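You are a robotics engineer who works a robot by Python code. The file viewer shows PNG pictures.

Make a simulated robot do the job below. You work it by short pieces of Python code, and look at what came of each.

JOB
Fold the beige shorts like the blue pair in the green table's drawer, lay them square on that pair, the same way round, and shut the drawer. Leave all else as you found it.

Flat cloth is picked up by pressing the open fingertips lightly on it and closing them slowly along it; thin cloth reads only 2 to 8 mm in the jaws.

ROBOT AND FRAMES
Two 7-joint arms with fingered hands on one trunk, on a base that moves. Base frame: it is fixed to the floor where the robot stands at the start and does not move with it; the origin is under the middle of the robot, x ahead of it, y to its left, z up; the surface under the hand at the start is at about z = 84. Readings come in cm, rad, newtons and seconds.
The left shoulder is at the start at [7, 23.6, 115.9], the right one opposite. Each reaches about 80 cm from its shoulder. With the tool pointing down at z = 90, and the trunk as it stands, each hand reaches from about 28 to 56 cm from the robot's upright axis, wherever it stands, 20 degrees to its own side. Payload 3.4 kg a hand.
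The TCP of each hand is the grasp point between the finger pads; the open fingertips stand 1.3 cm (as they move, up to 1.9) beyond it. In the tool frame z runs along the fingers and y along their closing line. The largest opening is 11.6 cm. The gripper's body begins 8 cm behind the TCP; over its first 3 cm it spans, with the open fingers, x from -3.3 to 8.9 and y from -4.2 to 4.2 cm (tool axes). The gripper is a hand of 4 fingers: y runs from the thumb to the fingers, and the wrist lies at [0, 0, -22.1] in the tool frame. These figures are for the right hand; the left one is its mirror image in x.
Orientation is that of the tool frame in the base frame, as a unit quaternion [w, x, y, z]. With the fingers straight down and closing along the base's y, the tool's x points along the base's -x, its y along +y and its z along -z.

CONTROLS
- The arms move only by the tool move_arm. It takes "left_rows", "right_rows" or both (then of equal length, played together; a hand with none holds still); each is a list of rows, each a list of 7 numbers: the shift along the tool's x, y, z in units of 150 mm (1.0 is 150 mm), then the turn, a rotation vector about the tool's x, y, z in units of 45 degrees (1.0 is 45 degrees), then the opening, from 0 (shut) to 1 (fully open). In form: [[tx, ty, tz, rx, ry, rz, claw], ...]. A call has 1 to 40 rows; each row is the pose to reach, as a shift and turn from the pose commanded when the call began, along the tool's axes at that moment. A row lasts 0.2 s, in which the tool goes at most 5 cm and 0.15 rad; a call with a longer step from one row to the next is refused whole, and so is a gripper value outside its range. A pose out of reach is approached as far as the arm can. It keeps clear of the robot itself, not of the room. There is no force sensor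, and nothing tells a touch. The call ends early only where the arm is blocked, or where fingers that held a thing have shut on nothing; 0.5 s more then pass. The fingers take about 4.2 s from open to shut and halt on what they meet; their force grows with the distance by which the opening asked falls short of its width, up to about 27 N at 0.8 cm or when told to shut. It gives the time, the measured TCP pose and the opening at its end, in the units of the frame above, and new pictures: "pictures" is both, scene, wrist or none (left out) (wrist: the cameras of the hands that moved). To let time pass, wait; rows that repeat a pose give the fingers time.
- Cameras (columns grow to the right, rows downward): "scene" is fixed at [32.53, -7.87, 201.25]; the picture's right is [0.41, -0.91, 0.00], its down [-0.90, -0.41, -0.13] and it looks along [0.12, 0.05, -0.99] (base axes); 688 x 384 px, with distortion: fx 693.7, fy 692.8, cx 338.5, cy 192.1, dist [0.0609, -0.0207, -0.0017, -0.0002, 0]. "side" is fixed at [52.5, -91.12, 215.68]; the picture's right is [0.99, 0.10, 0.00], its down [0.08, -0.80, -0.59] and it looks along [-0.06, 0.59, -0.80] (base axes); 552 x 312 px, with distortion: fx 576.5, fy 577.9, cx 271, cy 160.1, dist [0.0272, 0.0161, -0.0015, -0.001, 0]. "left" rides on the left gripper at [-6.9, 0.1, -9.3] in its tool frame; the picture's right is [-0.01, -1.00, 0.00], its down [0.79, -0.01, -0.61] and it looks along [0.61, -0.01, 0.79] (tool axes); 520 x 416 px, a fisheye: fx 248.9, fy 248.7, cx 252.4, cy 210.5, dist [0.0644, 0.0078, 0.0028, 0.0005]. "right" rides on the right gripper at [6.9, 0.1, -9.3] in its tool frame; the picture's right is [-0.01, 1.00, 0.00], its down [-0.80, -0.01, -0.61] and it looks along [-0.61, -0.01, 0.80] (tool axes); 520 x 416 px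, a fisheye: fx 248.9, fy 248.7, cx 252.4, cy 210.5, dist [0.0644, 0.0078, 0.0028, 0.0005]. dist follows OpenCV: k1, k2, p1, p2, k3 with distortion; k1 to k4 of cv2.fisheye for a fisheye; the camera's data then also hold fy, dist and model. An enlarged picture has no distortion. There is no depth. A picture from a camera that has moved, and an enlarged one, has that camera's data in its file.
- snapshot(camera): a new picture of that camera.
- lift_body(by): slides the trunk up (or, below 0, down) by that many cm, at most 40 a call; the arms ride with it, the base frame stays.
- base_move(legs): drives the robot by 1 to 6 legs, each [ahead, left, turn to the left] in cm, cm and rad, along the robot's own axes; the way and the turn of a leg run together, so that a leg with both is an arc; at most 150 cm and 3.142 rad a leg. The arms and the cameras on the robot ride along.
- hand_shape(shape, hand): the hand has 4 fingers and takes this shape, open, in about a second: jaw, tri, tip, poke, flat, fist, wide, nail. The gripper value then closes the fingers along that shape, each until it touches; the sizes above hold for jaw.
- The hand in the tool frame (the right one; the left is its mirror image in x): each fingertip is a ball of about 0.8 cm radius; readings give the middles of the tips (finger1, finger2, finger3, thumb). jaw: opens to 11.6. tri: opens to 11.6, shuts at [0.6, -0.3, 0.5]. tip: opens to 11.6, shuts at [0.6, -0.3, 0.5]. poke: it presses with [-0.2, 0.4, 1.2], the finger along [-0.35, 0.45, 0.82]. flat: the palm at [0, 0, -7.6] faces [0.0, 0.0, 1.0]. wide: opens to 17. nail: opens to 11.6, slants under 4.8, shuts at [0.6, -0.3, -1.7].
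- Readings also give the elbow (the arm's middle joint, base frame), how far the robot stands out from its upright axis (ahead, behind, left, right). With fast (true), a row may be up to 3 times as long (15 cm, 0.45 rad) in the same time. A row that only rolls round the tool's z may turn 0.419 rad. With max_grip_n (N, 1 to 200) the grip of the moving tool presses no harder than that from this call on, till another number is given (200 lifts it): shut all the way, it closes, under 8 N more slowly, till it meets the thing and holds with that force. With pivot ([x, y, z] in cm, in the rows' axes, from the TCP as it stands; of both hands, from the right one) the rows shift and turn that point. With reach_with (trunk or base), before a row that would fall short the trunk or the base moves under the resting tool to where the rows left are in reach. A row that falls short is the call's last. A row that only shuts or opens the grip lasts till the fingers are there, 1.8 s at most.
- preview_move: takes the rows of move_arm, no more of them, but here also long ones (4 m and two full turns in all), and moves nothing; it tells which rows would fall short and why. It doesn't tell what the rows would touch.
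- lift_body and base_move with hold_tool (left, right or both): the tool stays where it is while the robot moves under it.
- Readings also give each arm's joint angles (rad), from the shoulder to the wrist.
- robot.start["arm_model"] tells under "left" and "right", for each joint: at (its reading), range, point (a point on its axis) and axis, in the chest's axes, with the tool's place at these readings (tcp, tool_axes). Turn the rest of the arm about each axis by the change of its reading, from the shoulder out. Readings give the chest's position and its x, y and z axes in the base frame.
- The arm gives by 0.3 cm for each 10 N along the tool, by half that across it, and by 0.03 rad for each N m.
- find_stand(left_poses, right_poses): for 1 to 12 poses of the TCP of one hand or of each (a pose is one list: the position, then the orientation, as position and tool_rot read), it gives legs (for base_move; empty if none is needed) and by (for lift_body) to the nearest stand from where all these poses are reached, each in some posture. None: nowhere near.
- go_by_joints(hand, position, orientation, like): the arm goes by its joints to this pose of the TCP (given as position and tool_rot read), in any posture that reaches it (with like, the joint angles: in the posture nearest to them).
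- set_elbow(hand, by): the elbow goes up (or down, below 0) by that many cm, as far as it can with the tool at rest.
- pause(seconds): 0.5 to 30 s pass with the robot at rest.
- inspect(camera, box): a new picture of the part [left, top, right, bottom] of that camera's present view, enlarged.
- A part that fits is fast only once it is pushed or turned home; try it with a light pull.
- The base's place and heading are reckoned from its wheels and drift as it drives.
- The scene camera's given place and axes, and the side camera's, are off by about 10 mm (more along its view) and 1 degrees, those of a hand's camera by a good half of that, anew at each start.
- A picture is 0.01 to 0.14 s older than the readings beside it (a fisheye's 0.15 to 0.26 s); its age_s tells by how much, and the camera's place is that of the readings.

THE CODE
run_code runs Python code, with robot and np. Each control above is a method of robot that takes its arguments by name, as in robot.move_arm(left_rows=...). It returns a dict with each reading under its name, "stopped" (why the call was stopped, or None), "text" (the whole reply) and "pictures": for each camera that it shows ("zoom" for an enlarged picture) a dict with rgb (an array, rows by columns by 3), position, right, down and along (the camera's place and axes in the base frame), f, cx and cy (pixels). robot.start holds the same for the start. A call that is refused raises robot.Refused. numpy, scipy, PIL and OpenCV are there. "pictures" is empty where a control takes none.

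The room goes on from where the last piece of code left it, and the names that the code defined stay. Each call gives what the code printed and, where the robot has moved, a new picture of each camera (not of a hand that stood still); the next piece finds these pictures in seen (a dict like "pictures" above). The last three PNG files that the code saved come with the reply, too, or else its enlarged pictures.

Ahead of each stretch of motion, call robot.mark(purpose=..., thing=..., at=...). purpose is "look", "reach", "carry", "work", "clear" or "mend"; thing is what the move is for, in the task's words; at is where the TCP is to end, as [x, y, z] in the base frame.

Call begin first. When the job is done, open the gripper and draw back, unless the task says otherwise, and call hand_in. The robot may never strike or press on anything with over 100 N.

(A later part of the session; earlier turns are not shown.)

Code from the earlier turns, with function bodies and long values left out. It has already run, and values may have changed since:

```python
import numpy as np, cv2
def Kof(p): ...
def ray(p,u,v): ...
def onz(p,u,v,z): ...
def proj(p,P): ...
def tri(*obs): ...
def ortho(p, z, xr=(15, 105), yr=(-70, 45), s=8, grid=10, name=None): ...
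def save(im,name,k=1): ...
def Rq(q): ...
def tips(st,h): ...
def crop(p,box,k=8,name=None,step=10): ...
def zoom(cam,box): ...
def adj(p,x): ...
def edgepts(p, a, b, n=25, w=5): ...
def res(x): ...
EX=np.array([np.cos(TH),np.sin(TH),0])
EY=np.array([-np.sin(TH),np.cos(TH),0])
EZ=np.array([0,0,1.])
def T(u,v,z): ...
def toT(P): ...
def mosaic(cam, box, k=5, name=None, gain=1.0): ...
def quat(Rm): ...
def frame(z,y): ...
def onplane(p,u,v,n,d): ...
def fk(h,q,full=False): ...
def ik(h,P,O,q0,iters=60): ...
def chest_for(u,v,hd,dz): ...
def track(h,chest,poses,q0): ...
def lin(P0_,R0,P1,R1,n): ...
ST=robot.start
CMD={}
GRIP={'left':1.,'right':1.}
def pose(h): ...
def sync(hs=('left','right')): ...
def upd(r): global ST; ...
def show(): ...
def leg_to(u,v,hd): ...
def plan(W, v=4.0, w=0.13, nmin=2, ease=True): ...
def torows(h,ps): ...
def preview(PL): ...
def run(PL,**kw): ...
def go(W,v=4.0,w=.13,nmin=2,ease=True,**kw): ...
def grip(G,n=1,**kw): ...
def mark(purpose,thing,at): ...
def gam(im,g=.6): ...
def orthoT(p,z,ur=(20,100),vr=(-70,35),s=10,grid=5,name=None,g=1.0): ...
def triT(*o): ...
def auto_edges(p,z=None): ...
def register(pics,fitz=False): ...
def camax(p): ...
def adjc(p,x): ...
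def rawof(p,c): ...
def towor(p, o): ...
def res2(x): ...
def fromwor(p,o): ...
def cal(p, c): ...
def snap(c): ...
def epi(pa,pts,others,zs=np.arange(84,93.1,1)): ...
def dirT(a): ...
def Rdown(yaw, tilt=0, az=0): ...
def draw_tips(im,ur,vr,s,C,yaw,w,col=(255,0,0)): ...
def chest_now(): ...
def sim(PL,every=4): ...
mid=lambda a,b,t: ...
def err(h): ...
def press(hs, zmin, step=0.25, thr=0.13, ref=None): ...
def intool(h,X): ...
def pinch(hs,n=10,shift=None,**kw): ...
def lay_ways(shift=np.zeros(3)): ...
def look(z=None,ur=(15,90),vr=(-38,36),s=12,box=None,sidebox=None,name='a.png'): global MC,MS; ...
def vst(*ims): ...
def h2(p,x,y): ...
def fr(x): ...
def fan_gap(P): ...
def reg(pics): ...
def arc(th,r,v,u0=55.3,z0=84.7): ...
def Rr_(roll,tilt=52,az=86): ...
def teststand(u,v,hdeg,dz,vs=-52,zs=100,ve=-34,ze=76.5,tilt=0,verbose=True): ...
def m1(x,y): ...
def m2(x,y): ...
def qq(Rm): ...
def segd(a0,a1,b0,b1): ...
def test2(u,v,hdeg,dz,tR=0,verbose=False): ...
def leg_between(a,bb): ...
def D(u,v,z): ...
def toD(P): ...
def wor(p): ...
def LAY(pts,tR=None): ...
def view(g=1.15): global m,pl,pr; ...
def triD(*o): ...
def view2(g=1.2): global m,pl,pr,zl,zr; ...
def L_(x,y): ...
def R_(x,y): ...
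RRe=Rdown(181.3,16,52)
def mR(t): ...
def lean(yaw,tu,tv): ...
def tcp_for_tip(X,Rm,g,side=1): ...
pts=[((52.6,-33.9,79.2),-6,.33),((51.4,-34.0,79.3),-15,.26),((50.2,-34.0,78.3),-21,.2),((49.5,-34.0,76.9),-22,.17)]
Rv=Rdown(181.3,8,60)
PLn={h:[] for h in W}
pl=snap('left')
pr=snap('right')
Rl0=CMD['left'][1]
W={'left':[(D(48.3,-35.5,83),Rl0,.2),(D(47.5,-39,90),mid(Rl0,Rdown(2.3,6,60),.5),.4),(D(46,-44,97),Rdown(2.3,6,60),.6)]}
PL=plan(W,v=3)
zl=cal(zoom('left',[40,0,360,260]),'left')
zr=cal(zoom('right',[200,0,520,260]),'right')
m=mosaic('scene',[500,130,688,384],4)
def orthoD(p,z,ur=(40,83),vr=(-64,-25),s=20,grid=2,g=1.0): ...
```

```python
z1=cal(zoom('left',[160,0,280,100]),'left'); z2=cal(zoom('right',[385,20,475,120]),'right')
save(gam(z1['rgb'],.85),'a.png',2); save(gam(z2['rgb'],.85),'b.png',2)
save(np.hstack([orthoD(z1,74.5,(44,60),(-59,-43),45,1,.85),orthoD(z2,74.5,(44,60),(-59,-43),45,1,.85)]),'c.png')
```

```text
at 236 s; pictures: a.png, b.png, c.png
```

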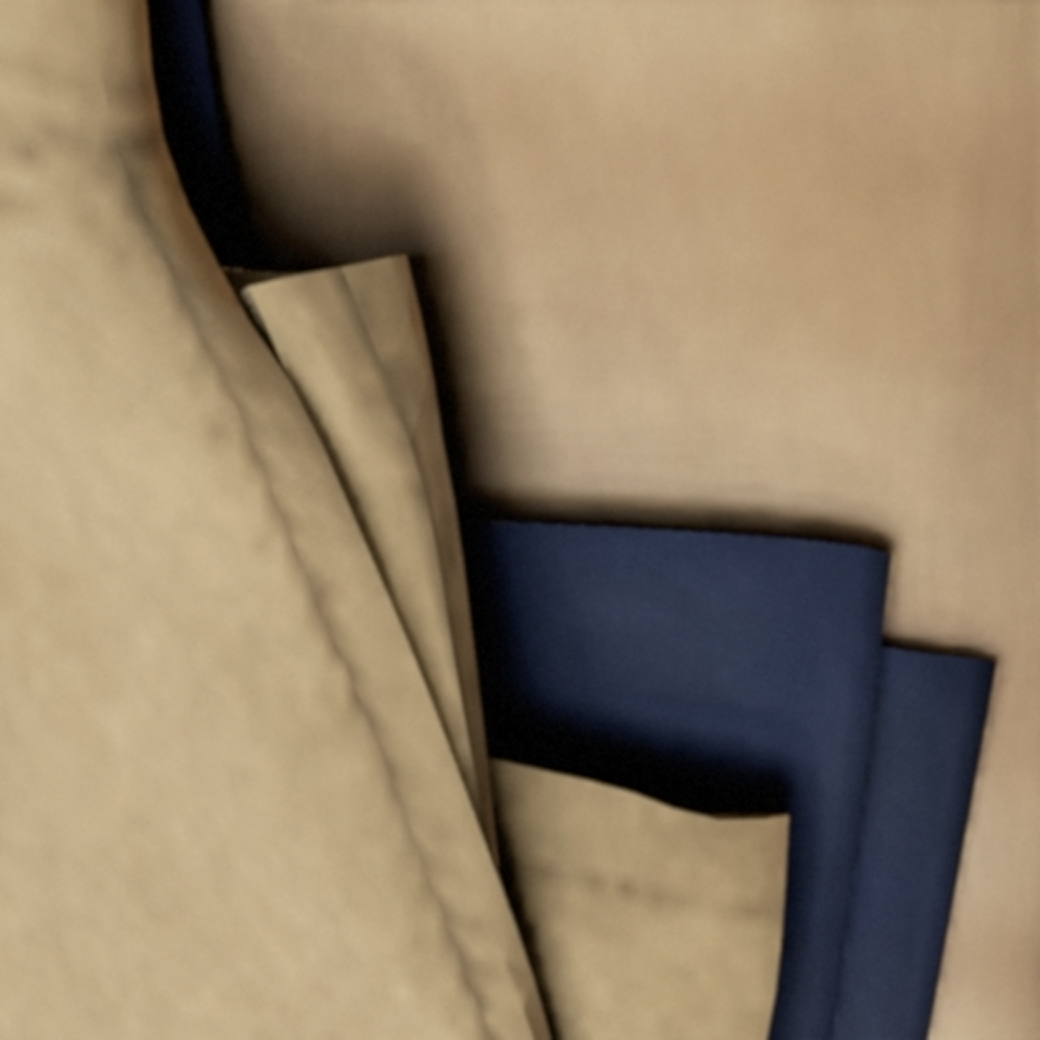

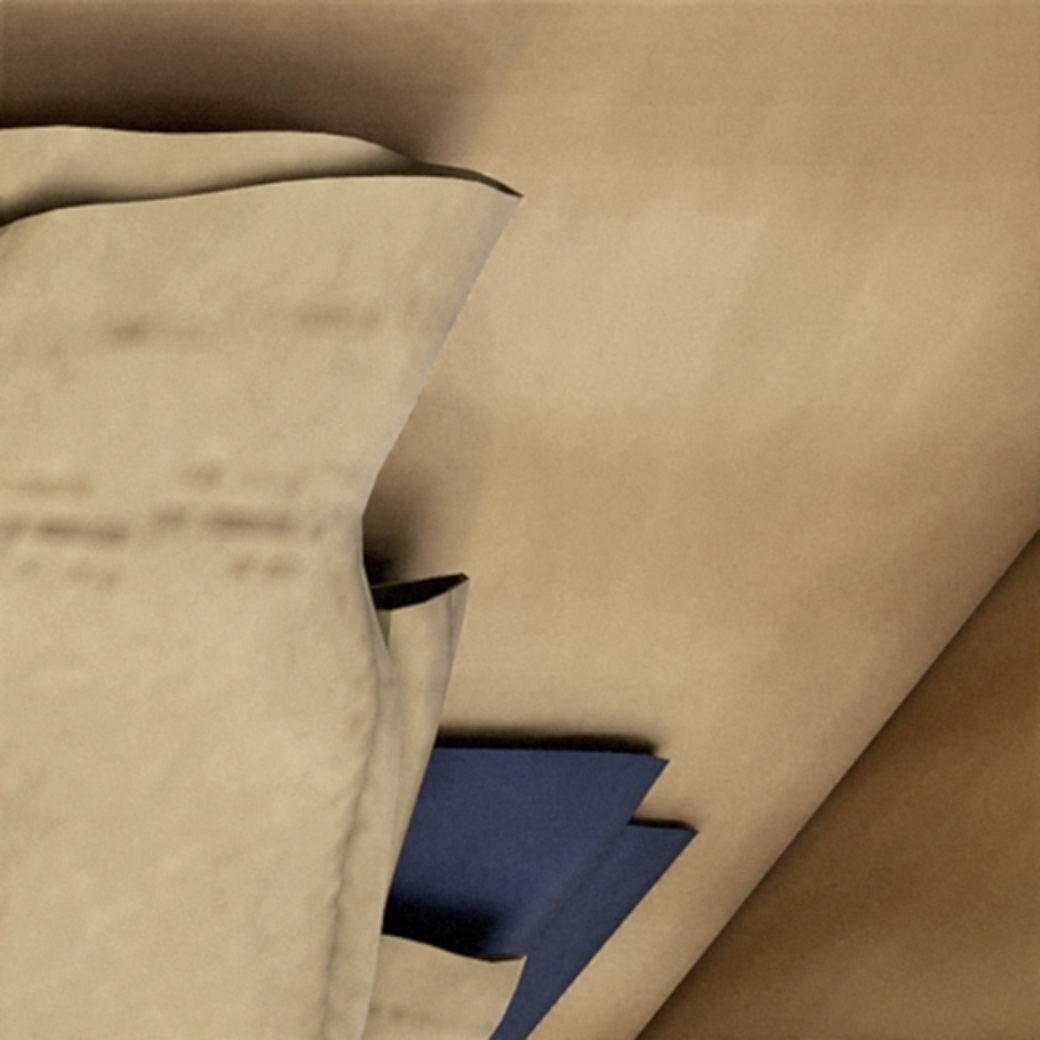

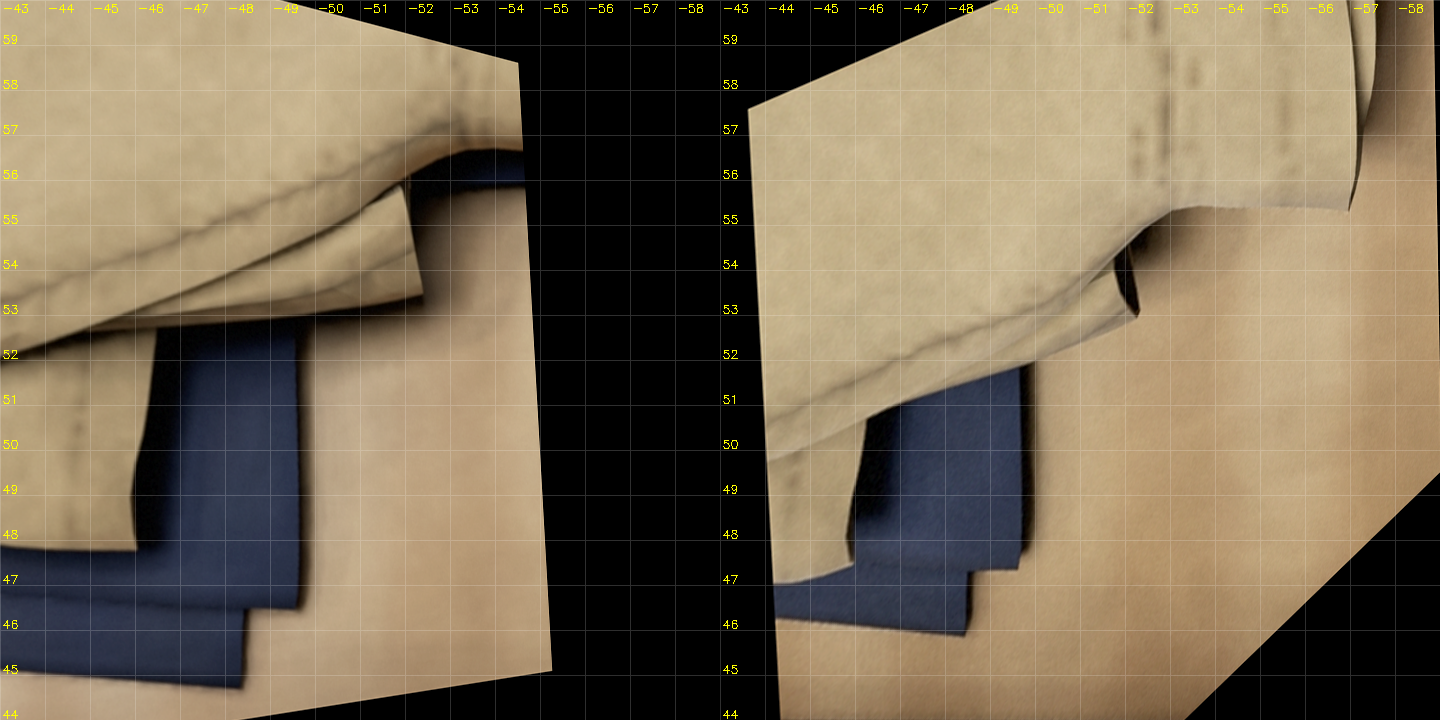

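```python
for nm,a,b in (('inner corner',(410,255),(468,577)),('blue1',(888,550),(668,760)),('blue2',(995,660),(697,831)),('outer corner',(790,813),(526,956))):
    print(nm,triD((z1,a[0]/2,a[1]/2),(z2,b[0]/2,b[1]/2)))
z3=cal(zoom('left',[0,0,400,200]),'left'); z4=cal(zoom('right',[160,0,520,200]),'right')
save(gam(np.hstack([z3['rgb'],z4['rgb']]),.85),'a.png',1.8)
```

```text
inner corner ([53.3, -52.4, 75.0], 0.03)
blue1 ([46.5, -49.5, 73.5], 0.04)
blue2 ([44.6, -48.2, 73.2], 0.03)
outer corner ([47.7, -46.1, 74.8], 0.03)
at 236 s; pictures: a.png
```

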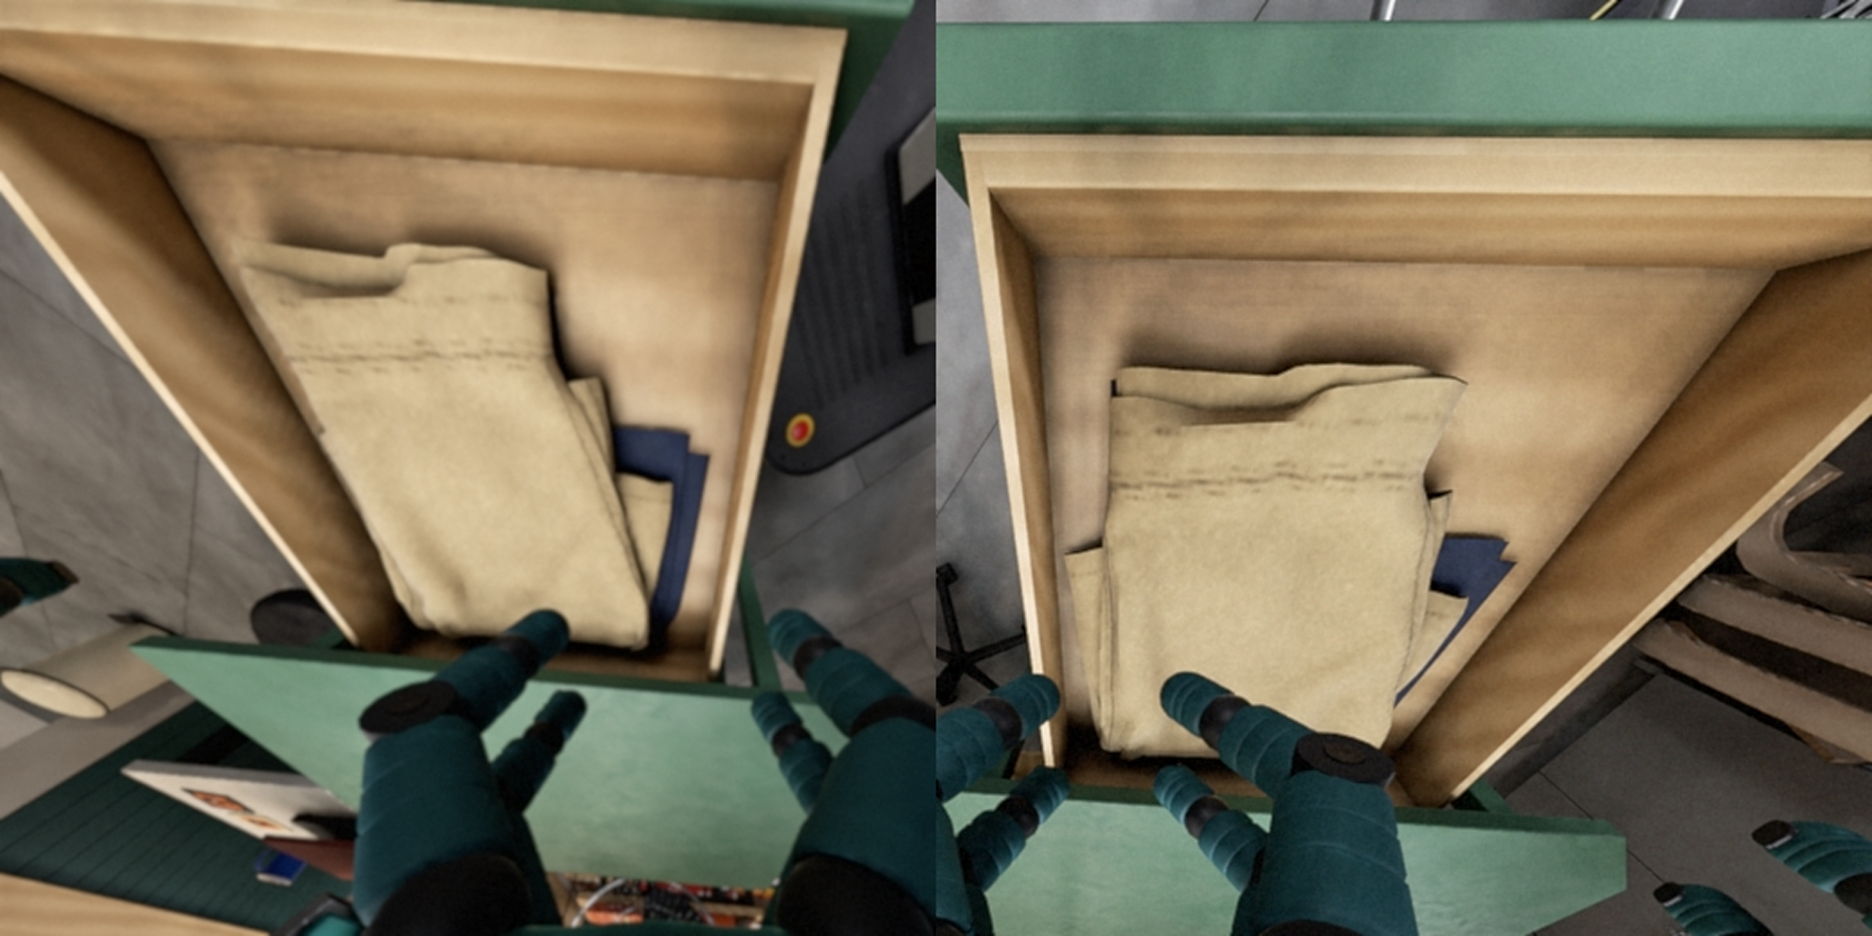

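```python
print('floor',triD((z3,147/1.8,139/1.8),(z4,99/1.8,257/1.8)),triD((z3,779/1.8,181/1.8),(z4,839/1.8,270/1.8)))
print('waist corner',triD((z3,546/1.8,270/1.8),(z4,(1467-936)/1.8,383/1.8)))
print('waist stitch',triD((z3,397/1.8,353/1.8),(z4,(1285-936)/1.8,470/1.8)))
mark('reach','beige shorts: hem corner of the inner leg',D(54.5,-51.2,76))
r=robot.hand_shape(shape='poke',hand='left'); upd(r); print(r['stopped'],ST['left_fingertips'],ST['left_gripper_width']); print(r['text'][:600])
pl=snap('left'); save(pl['rgb'],'a.png',1.6)
m=mosaic('scene',[560,230,688,384],5,'b.png')
```

```text
floor ([79.5, -61.0, 73.2], 0.03) ([42.5, -61.3, 73.0], 0.08)
waist corner ([56.0, -57.0, 75.6], 0.03)
waist stitch ([65.2, -53.0, 78.6], 0.28)
None [[-1.89, 1.36, -1.65], [1.91, 1.17, -1.62], [1.92, -1.21, -1.81], [-0.29, 0.09, 0.46]] 0.0
clock: 237.7
left_position: [41.54, -50.64, 97.0]
left_tool_rot: [-0.009, 0.734, 0.677, 0.05]
left_gripper_width: 0.0
left_shape: poke
left_fingertips: [[-1.89, 1.36, -1.65], [1.91, 1.17, -1.62], [1.92, -1.21, -1.81], [-0.29, 0.09, 0.46]]
left_joint angles: [1.93, 0.429, -1.489, 2.112, -1.258, 1.653, -1.997]
left_elbow: [27.3, -24.8, 117.2]
right_position: [68.5, -57.37, 95.94]
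right_tool_rot: [0.068, -0.67, 0.739, 0.013]
right_gripper_width: 3.13
right_shape: jaw
right_fingertips: [[1.91, 2.38, 0.38], [-1.91, 2.38, 0.54], [-1.88, -2.41, 0.5], [1.75, -2.41, 0.39]]
right_joint angles: [1.976, 0
at 238 s; pictures: scene, left, side, a.png, b.png
```

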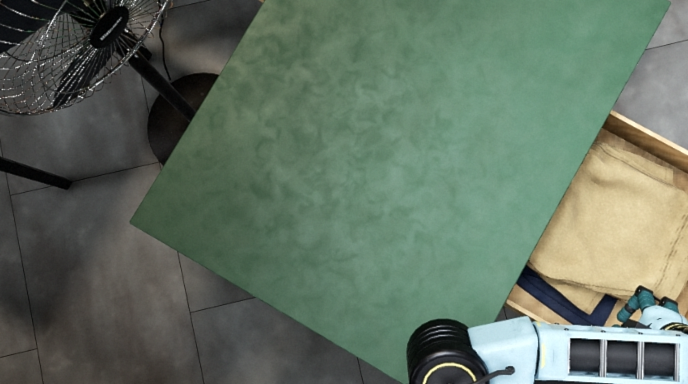

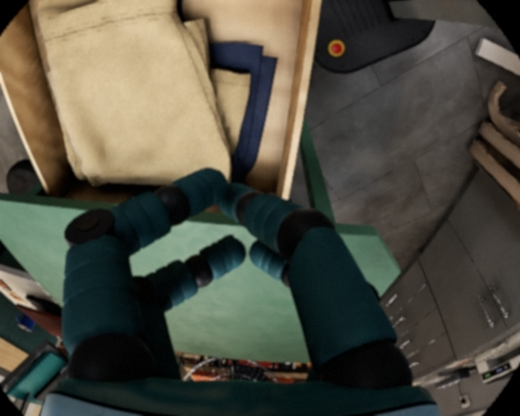

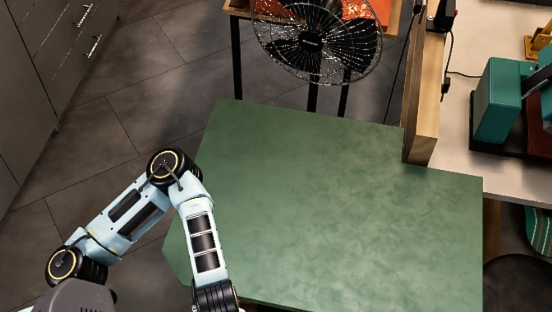

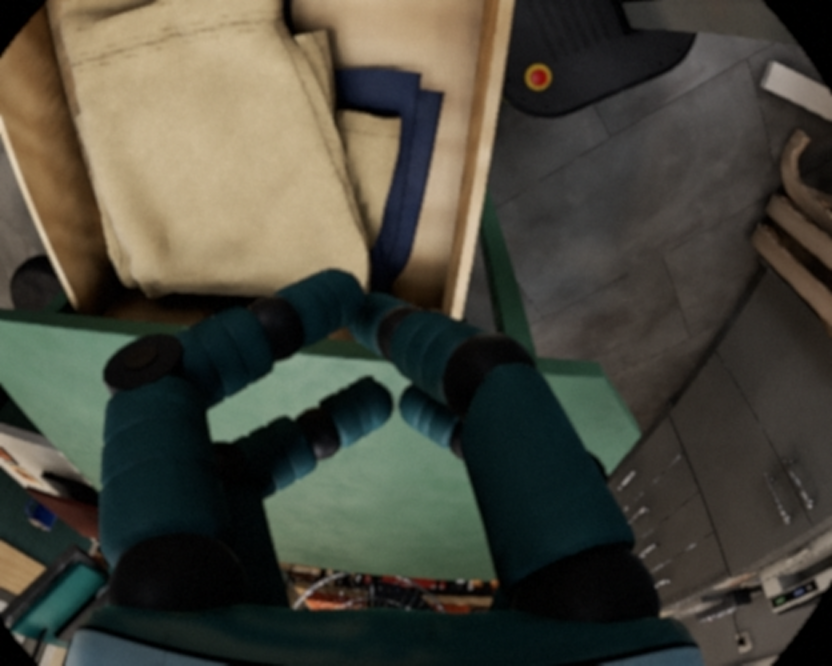

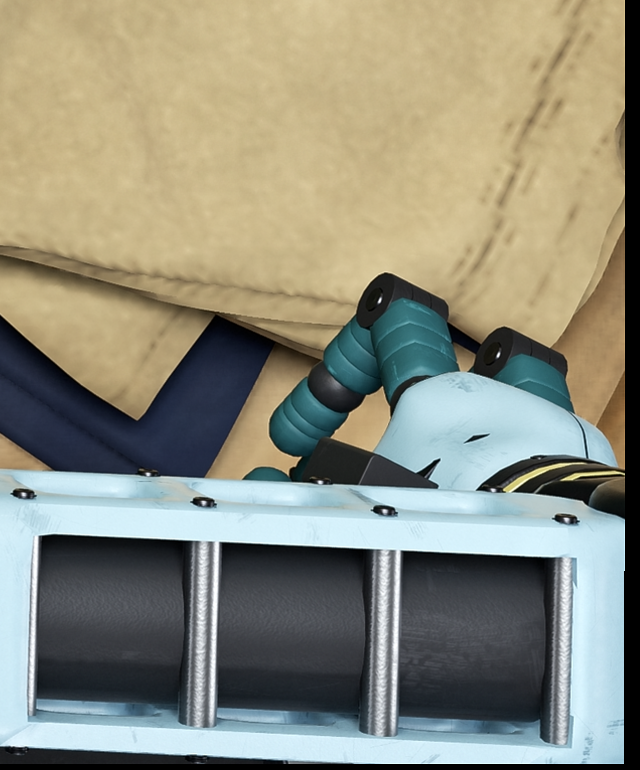

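```python
from scipy import ndimage as ndi
def heightmap(pa,pb,ur=(44,80),vr=(-60,-28),zs=np.arange(72.6,81,.2),s=12,win=22):
    best=None;sc=[]
    for z in zs:
        a=orthoT(wor(pa),z,ur,vr,s,0,None,1.0) if False else None
        H=int((ur[1]-ur[0])*s);W_=int((vr[1]-vr[0])*s)
        U=ur[1]-np.arange(H)/s;V=vr[1]-np.arange(W_)/s;UU,VV=np.meshgrid(U,V,indexing='ij')
        X=(UU[...,None]*EX+VV[...,None]*EY+z*EZ).reshape(-1,3);ims=[]
        for p in (pa,pb):
            uv=proj(wor(p),X).reshape(H,W_,2).astype(np.float32)
            g=cv2.remap(np.log(p['rgb'].astype(np.float32).mean(2)+5),uv[...,0],uv[...,1],cv2.INTER_CUBIC)
            g=ndi.gaussian_filter(g,1.5)-ndi.gaussian_filter(g,6); ims.append(g)
        a,b=ims;f=lambda x:ndi.gaussian_filter(x,win/2)
        sc.append(f(a*b)/np.sqrt(f(a*a)*f(b*b)+1e-12))
    sc=np.array(sc);return zs[sc.argmax(0)],sc.max(0),U,V
za=cal(zoom('left',[60,0,280,200]),'left'); zb=cal(zoom('right',[215,0,470,215]),'right')
Hh,Sc,U,V=heightmap(za,zb)
print('     '+' '.join('%6.0f'%v for v in V[12::30]))
for i in range(12,len(U),24): print('%4.0f '%U[i]+' '.join(('%6.1f'%Hh[i,j] if Sc[i,j]>.55 else '     .') for j in range(12,len(V),30)))
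```

```text
-29    -32    -34    -36    -39    -42    -44    -46    -49    -52    -54    -56    -59
  79      .   79.4      .   73.0   73.0   72.6   72.6      .      .      .      .      .      .
  77      .   77.8   77.4      .      .      .      .      .      .      .      .      .      .
  75      .   77.8   77.6      .      .   78.2   78.2      .      .      .      .      .      .
  73   75.0   77.8   78.0      .      .   78.2   78.2   78.0      .      .      .   72.6   72.6
  71   75.2   76.2   78.4      .      .      .      .      .      .      .      .   74.0   74.4
  69   75.4   76.6      .      .      .      .   76.2      .      .   76.0   75.2   75.4   75.8
  67   75.2   77.0      .      .      .      .      .      .      .      .   75.6   76.2   76.4
  65   75.4      .      .      .      .      .   76.2      .      .      .   76.2   75.6   75.2
  63   75.2      .      .      .      .      .      .      .      .   76.0      .   74.6   74.6
  61      .      .      .      .      .      .   76.2      .      .   76.2      .   75.2   75.2
  59      .      .      .      .      .      .      .      .      .   76.2      .   78.6   75.4
  57      .      .      .      .      .      .      .      .      .   76.0   75.8      .      .
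  55      .      .      .      .      .      .      .      .      .   76.0      .      .      .
  53      .      .      .      .      .      .      .   76.4      .      .      .      .      .
  51      .      .      .      .      .      .      .   76.4      .      .      .      .      .
  49      .      .      .   79.8   75.6   75.6   75.4   75.0   72.6   72.6      .      .      .
  47      .      .      .   73.0      .   78.6   78.2   73.6   73.4      .      .      .      .
  45      .      .      .   73.0   73.0   73.0   73.0   73.0   74.8   75.0      .      .      .
at 238 s; pictures: 854_zoom.png, 855_zoom.png
```

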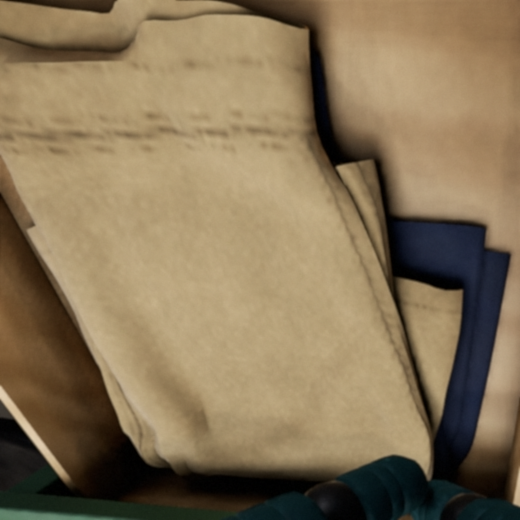

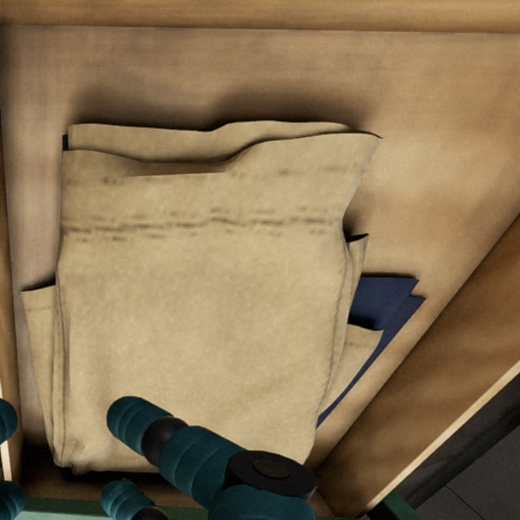

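```python
GRIP['left']=1.0
TIP=np.array([-0.29,0.09,0.46])
def pokeP(X,Rm): return X-Rm.apply(TIP)
Ra=Rdown(18,22,18); Rp=Rdown(181.3)
W={'left':[(pokeP(D(52.3,-51,84),Ra),Ra,1.0),(pokeP(D(54.0,-51.3,77.2),Ra),Ra,1.0)],
   'right':[(D(70.5,-53,85),Rp,.2),(D(69.5,-53.7,78.2),Rp,.2)]}
PL=plan(W,v=3); preview(PL)
mark('reach','beige shorts: hem corner of the inner leg',W['left'][-1][0])
run(PL); show(); print(ST['stopped'],ST['left_fingertips'])
pl=snap('left'); pr=snap('right')
save(gam(np.hstack([pl['rgb'],pr['rgb']]),.8),'b.png',1.8)
z1=cal(zoom('left',[170,110,340,260]),'left'); save(gam(z1['rgb'],.8),'a.png',2)
```

```text
every row is in reach
left fingertips at the last pose, as now bent (base frame): [[49.1, -60.5, 79.7], [48.3, -56.8, 79.6], [46.0, -57.2, 78.8], [48.5, -59.0, 77.2]]
right fingertips at the last pose, as now bent (base frame): [[60.9, -65.1, 77.8], [61.3, -61.3, 77.7], [66.1, -61.8, 77.7], [65.7, -65.5, 77.7]]
left T [ 54.92 -52.48  77.6 ] cmd-err [-0.02  0.03  0.01] rot-err 0.004 w 0.0 q [1.69, 0.04, -1.96, 2.01, -2.03, 1.25, -1.31] elb [ 39. -28. 110.]
right T [ 70.7  -55.37  78.18] cmd-err [-0.04 -0.02 -0.02] rot-err 0.0 w 2.32 q [1.74, 0.79, -2.0, 1.83, 1.61, -1.24, -1.56] elb [ 68. -84. 110.]
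base [ 21.6 -65.5] 0.589 chest z 107.87 t 240.2
None [[-1.91, 1.27, -2.04], [1.89, 1.18, -2.08], [1.93, -1.27, -2.09], [-0.03, -0.04, 0.57]]
at 240 s; pictures: scene, right, left, side, b.png, a.png
```

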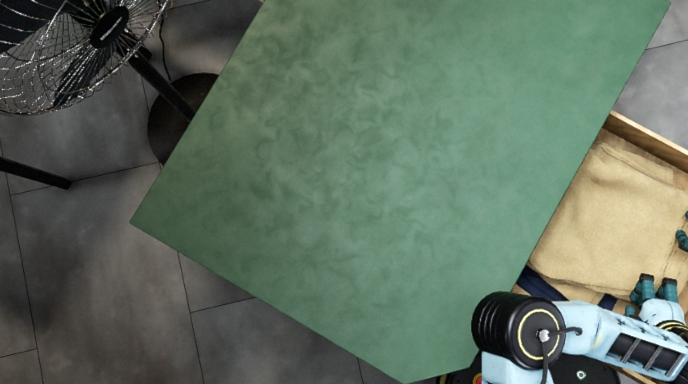

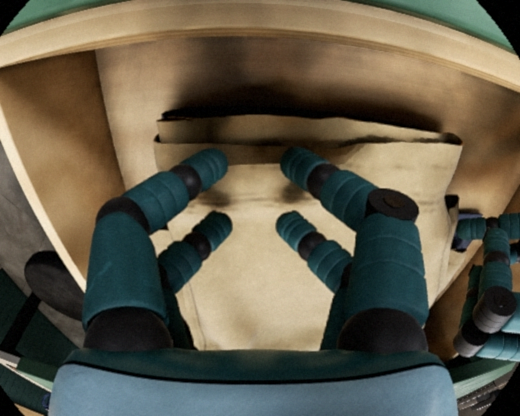

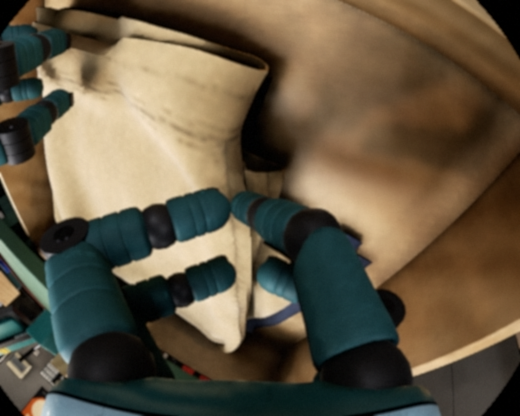

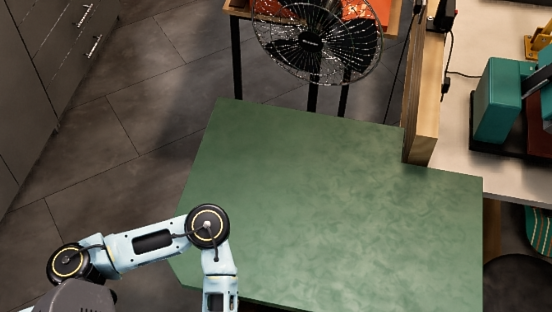

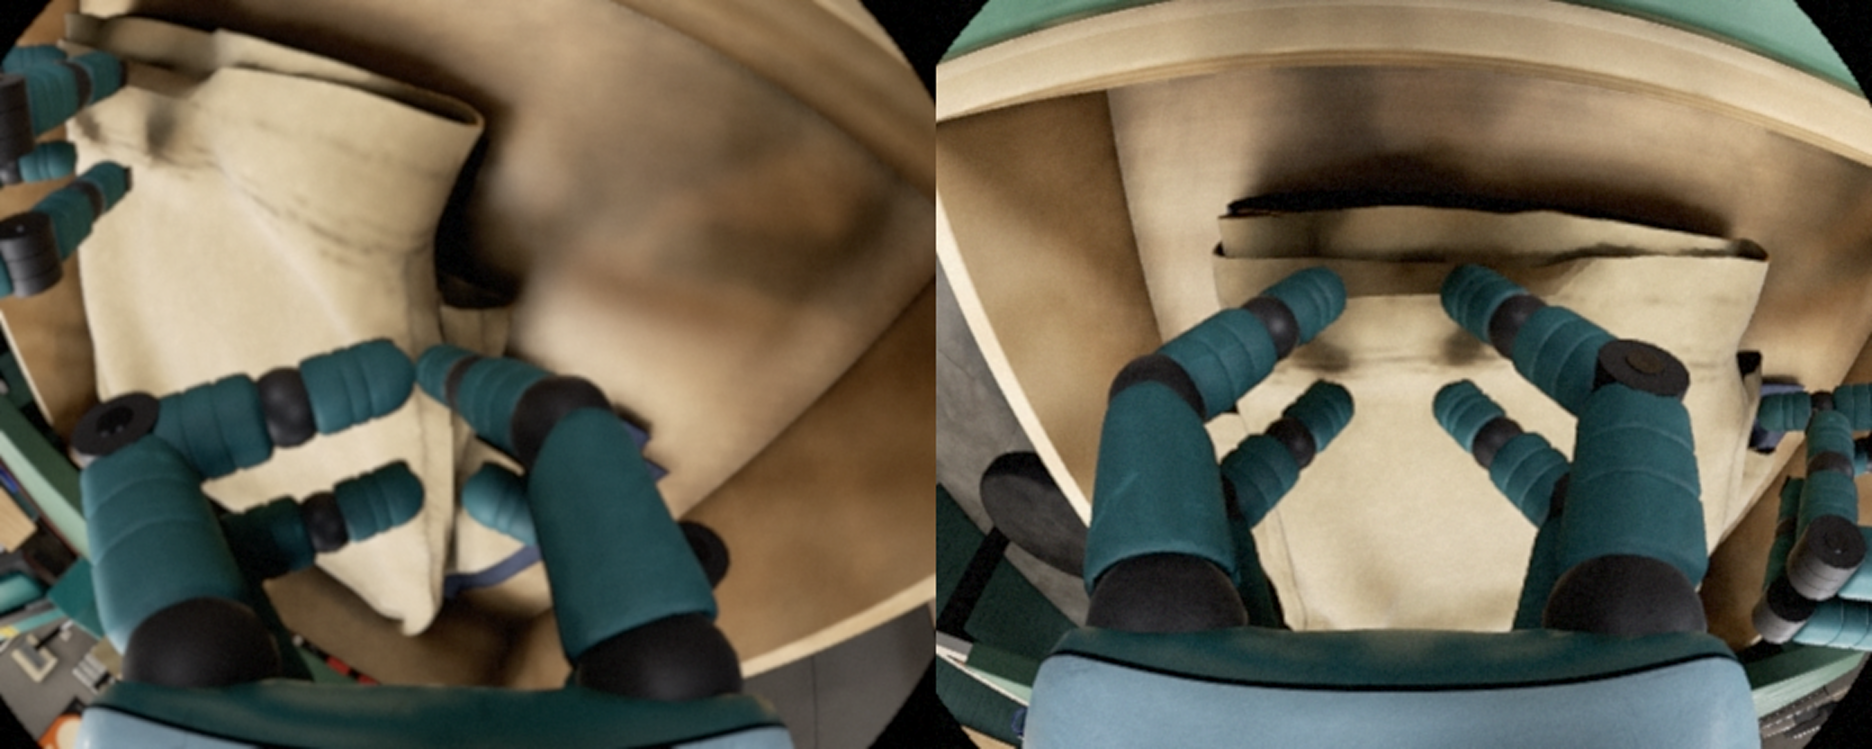

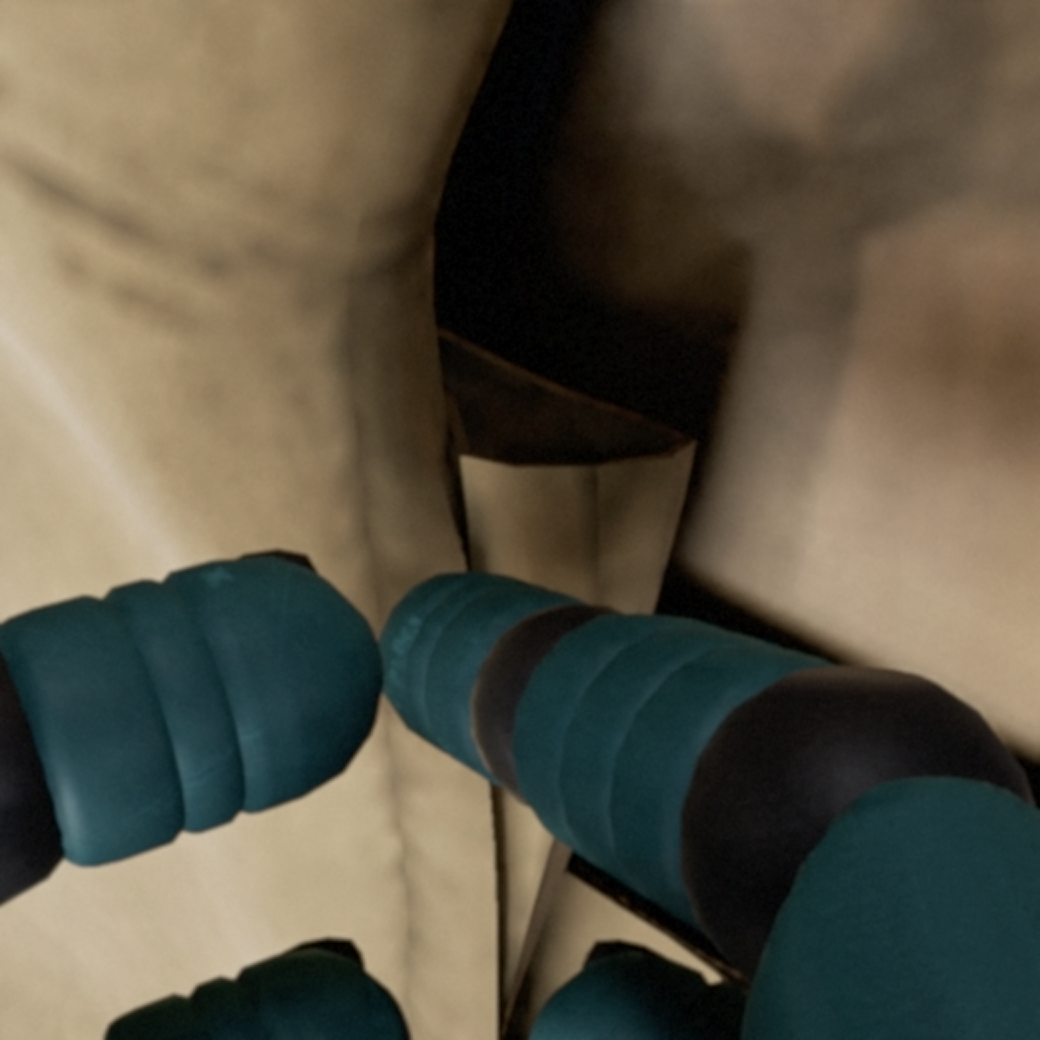

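```python
TIP=np.array([-0.03,-0.04,0.57])
def tipD(): 
    P,Rm=pose('left'); return toD(P+Rm.apply(ST['left_fingertips'][3])).round(2)
print(tipD(),'corner',toD(onz(z1,694/2,442/2,75.0)).round(2),'upper',toD(onz(z1,462/2,457/2,75.8)).round(2),'waist edge',toD(onz(z1,468/2,570/2,76.1)).round(2))
W={'left':[(pokeP(D(54.25,-51.25,75.8),Ra),Ra,1.0),(pokeP(D(54.6,-51.1,74.45),Ra),Ra,1.0)],
   'right':[(D(69.5,-53.7,77.1),Rp,.2),(D(69.5,-53.7,76.3),Rp,.2)]}
mark('work','beige shorts: straighten the inner leg',W['left'][-1][0])
go(W,v=.8); show(); print(tipD(),ST['left_fingertips'],ST['right_fingertips'])
z1=cal(zoom('left',[170,110,340,260]),'left'); save(gam(z1['rgb'],.8),'a.png',2)
```

```text
[ 53.82 -51.05  77.06] corner [ 53.35 -52.63  75.  ] upper [ 55.14 -51.83  75.8 ] waist edge [ 54.64 -50.95  76.1 ]
left T [ 55.63 -52.62  75.54] cmd-err [-0.08 -0.07  0.55] rot-err 0.005 w 0.0 q [1.65, 0.01, -2.0, 1.96, -2.08, 1.21, -1.31] elb [ 39. -29. 109.]
right T [ 70.66 -55.32  76.32] cmd-err [-0.08  0.04  0.02] rot-err 0.003 w 2.32 q [1.7, 0.77, -2.01, 1.8, 1.58, -1.2, -1.56] elb [ 69. -84. 109.]
base [ 21.6 -65.5] 0.589 chest z 107.88 t 242.7
[ 54.89 -51.17  75.29] [[-1.91, 1.27, -2.04], [1.89, 1.18, -2.08], [1.93, -1.27, -2.09], [-0.14, 0.39, 0.43]] [[1.84, 2.03, 0.53], [-1.93, 1.95, 0.41], [-1.88, -2.05, 0.44], [1.87, -2.0, 0.49]]
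at 243 s; pictures: scene, right, left, side, a.png
```

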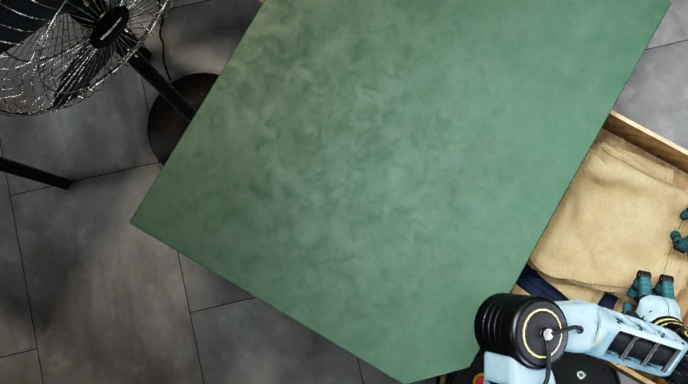

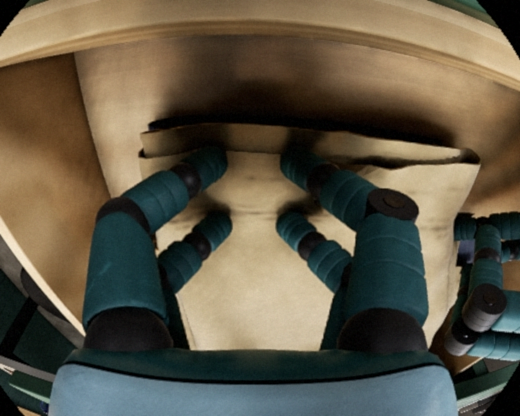

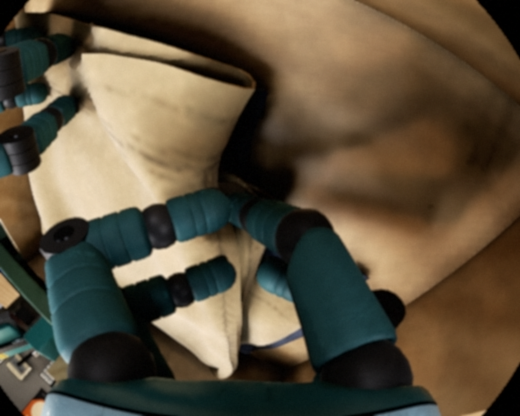

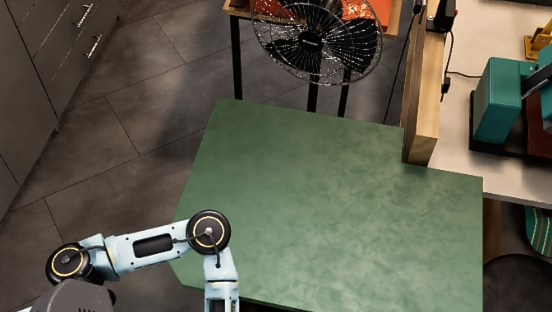

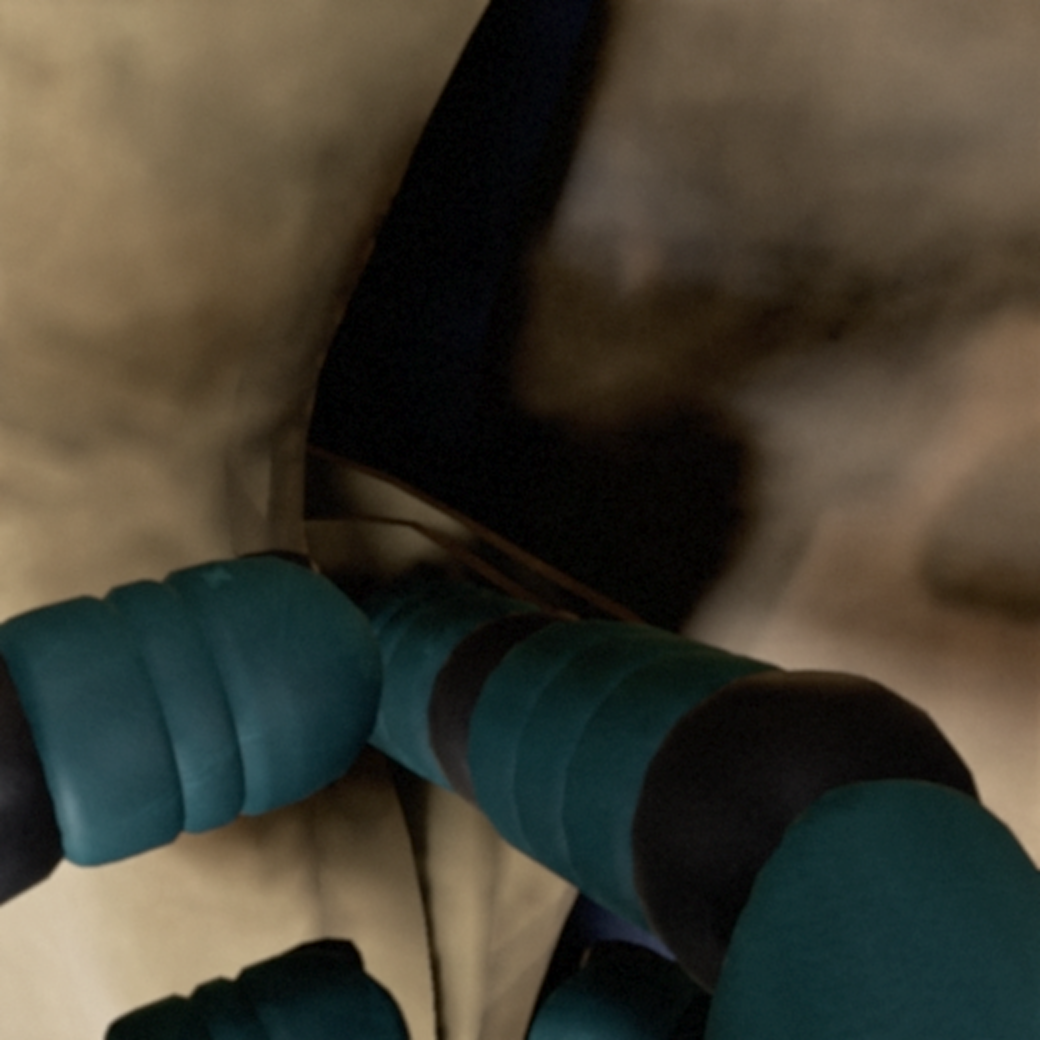

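```python
run({'left':[(CMD['left'][0]+.5*EZ,Ra,1.0)],'right':[(CMD['right'][0]-.35*EZ,Rp,.2)]}); show(); print(tipD(),ST['left_fingertips'][3])
press(['right'],75.4,step=.2,thr=.17)
show(); print(tipD(),ST['left_fingertips'][3])
```

```text
left T [ 55.84 -52.53  75.79] cmd-err [0.13 0.01 0.3 ] rot-err 0.008 w 0.0 q [1.66, 0.01, -2.0, 1.95, -2.07, 1.22, -1.31] elb [ 39. -29. 109.]
right T [ 70.74 -55.31  76.08] cmd-err [0.   0.05 0.13] rot-err 0.0 w 2.42 q [1.69, 0.77, -2.01, 1.8, 1.58, -1.2, -1.57] elb [ 69. -84. 109.]
base [ 21.6 -65.5] 0.589 chest z 107.87 t 243.4
[ 54.81 -51.13  75.21] [-0.1, 0.0, 0.63]
[('right', np.float64(75.75), [-0.08, 0.06, 0.32], 2.23, np.float64(0.47))]
left T [ 55.83 -52.51  75.83] cmd-err [0.13 0.03 0.34] rot-err 0.008 w 0.0 q [1.66, 0.01, -2.0, 1.95, -2.07, 1.22, -1.32] elb [ 39. -29. 109.]
right T [ 70.66 -55.3   76.07] cmd-err [-0.08  0.06  0.32] rot-err 0.0 w 2.23 q [1.69, 0.77, -2.01, 1.8, 1.57, -1.2, -1.56] elb [ 69. -84. 109.]
base [ 21.6 -65.5] 0.589 chest z 107.88 t 244.2
[ 54.72 -51.13  75.21] [-0.09, -0.1, 0.63]
at 244 s; pictures: scene, side
```

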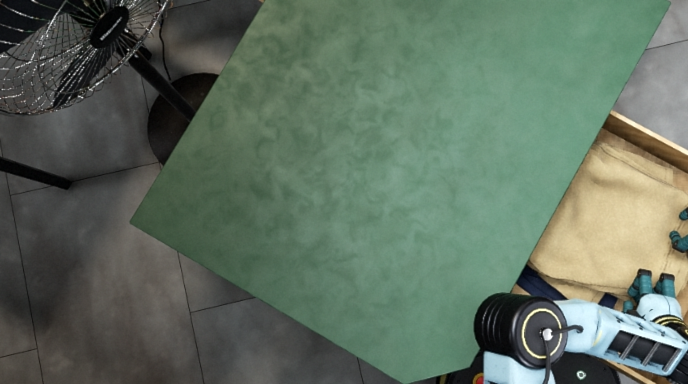

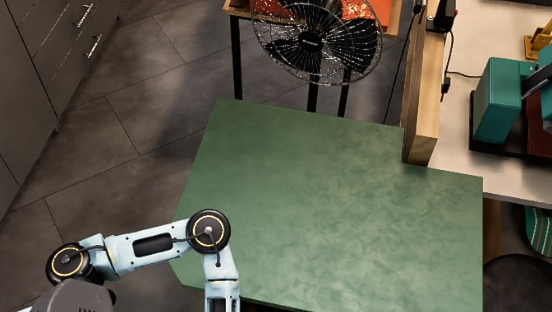

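```python
Rb=Rdown(14,8,18)
W={'left':[(pokeP(D(51.6,-50.1,75.03),Rb),Rb,1.0)]}
mark('work','beige shorts: straighten the inner leg',W['left'][-1][0])
go(W,v=.5,w=.05); show(); print(tipD(),ST['left_fingertips'][3],ST['stopped'])
pl=snap('left'); pr=snap('right')
save(gam(np.hstack([pl['rgb'],pr['rgb']]),.8),'b.png',1.8)
z1=cal(zoom('left',[170,110,400,300]),'left'); save(gam(z1['rgb'],.7),'c.png',2)
m=mosaic('scene',[500,130,688,384],4,'a.png')
```

```text
left T [ 53.   -51.48  75.86] cmd-err [ 0.14 -0.02  0.26] rot-err 0.002 w 0.0 q [1.65, 0.1, -1.94, 1.92, -1.78, 1.2, -1.61] elb [ 38. -27. 109.]
right T [ 70.62 -55.26  76.06] cmd-err [-0.12  0.09  0.31] rot-err 0.003 w 2.39 q [1.69, 0.77, -2.01, 1.8, 1.58, -1.2, -1.56] elb [ 69. -84. 109.]
base [ 21.6 -65.5] 0.589 chest z 107.87 t 246.5
[ 51.74 -50.34  75.27] [-0.24, -0.1, 0.58] None
at 247 s; pictures: scene, left, side, b.png, c.png, a.png
```

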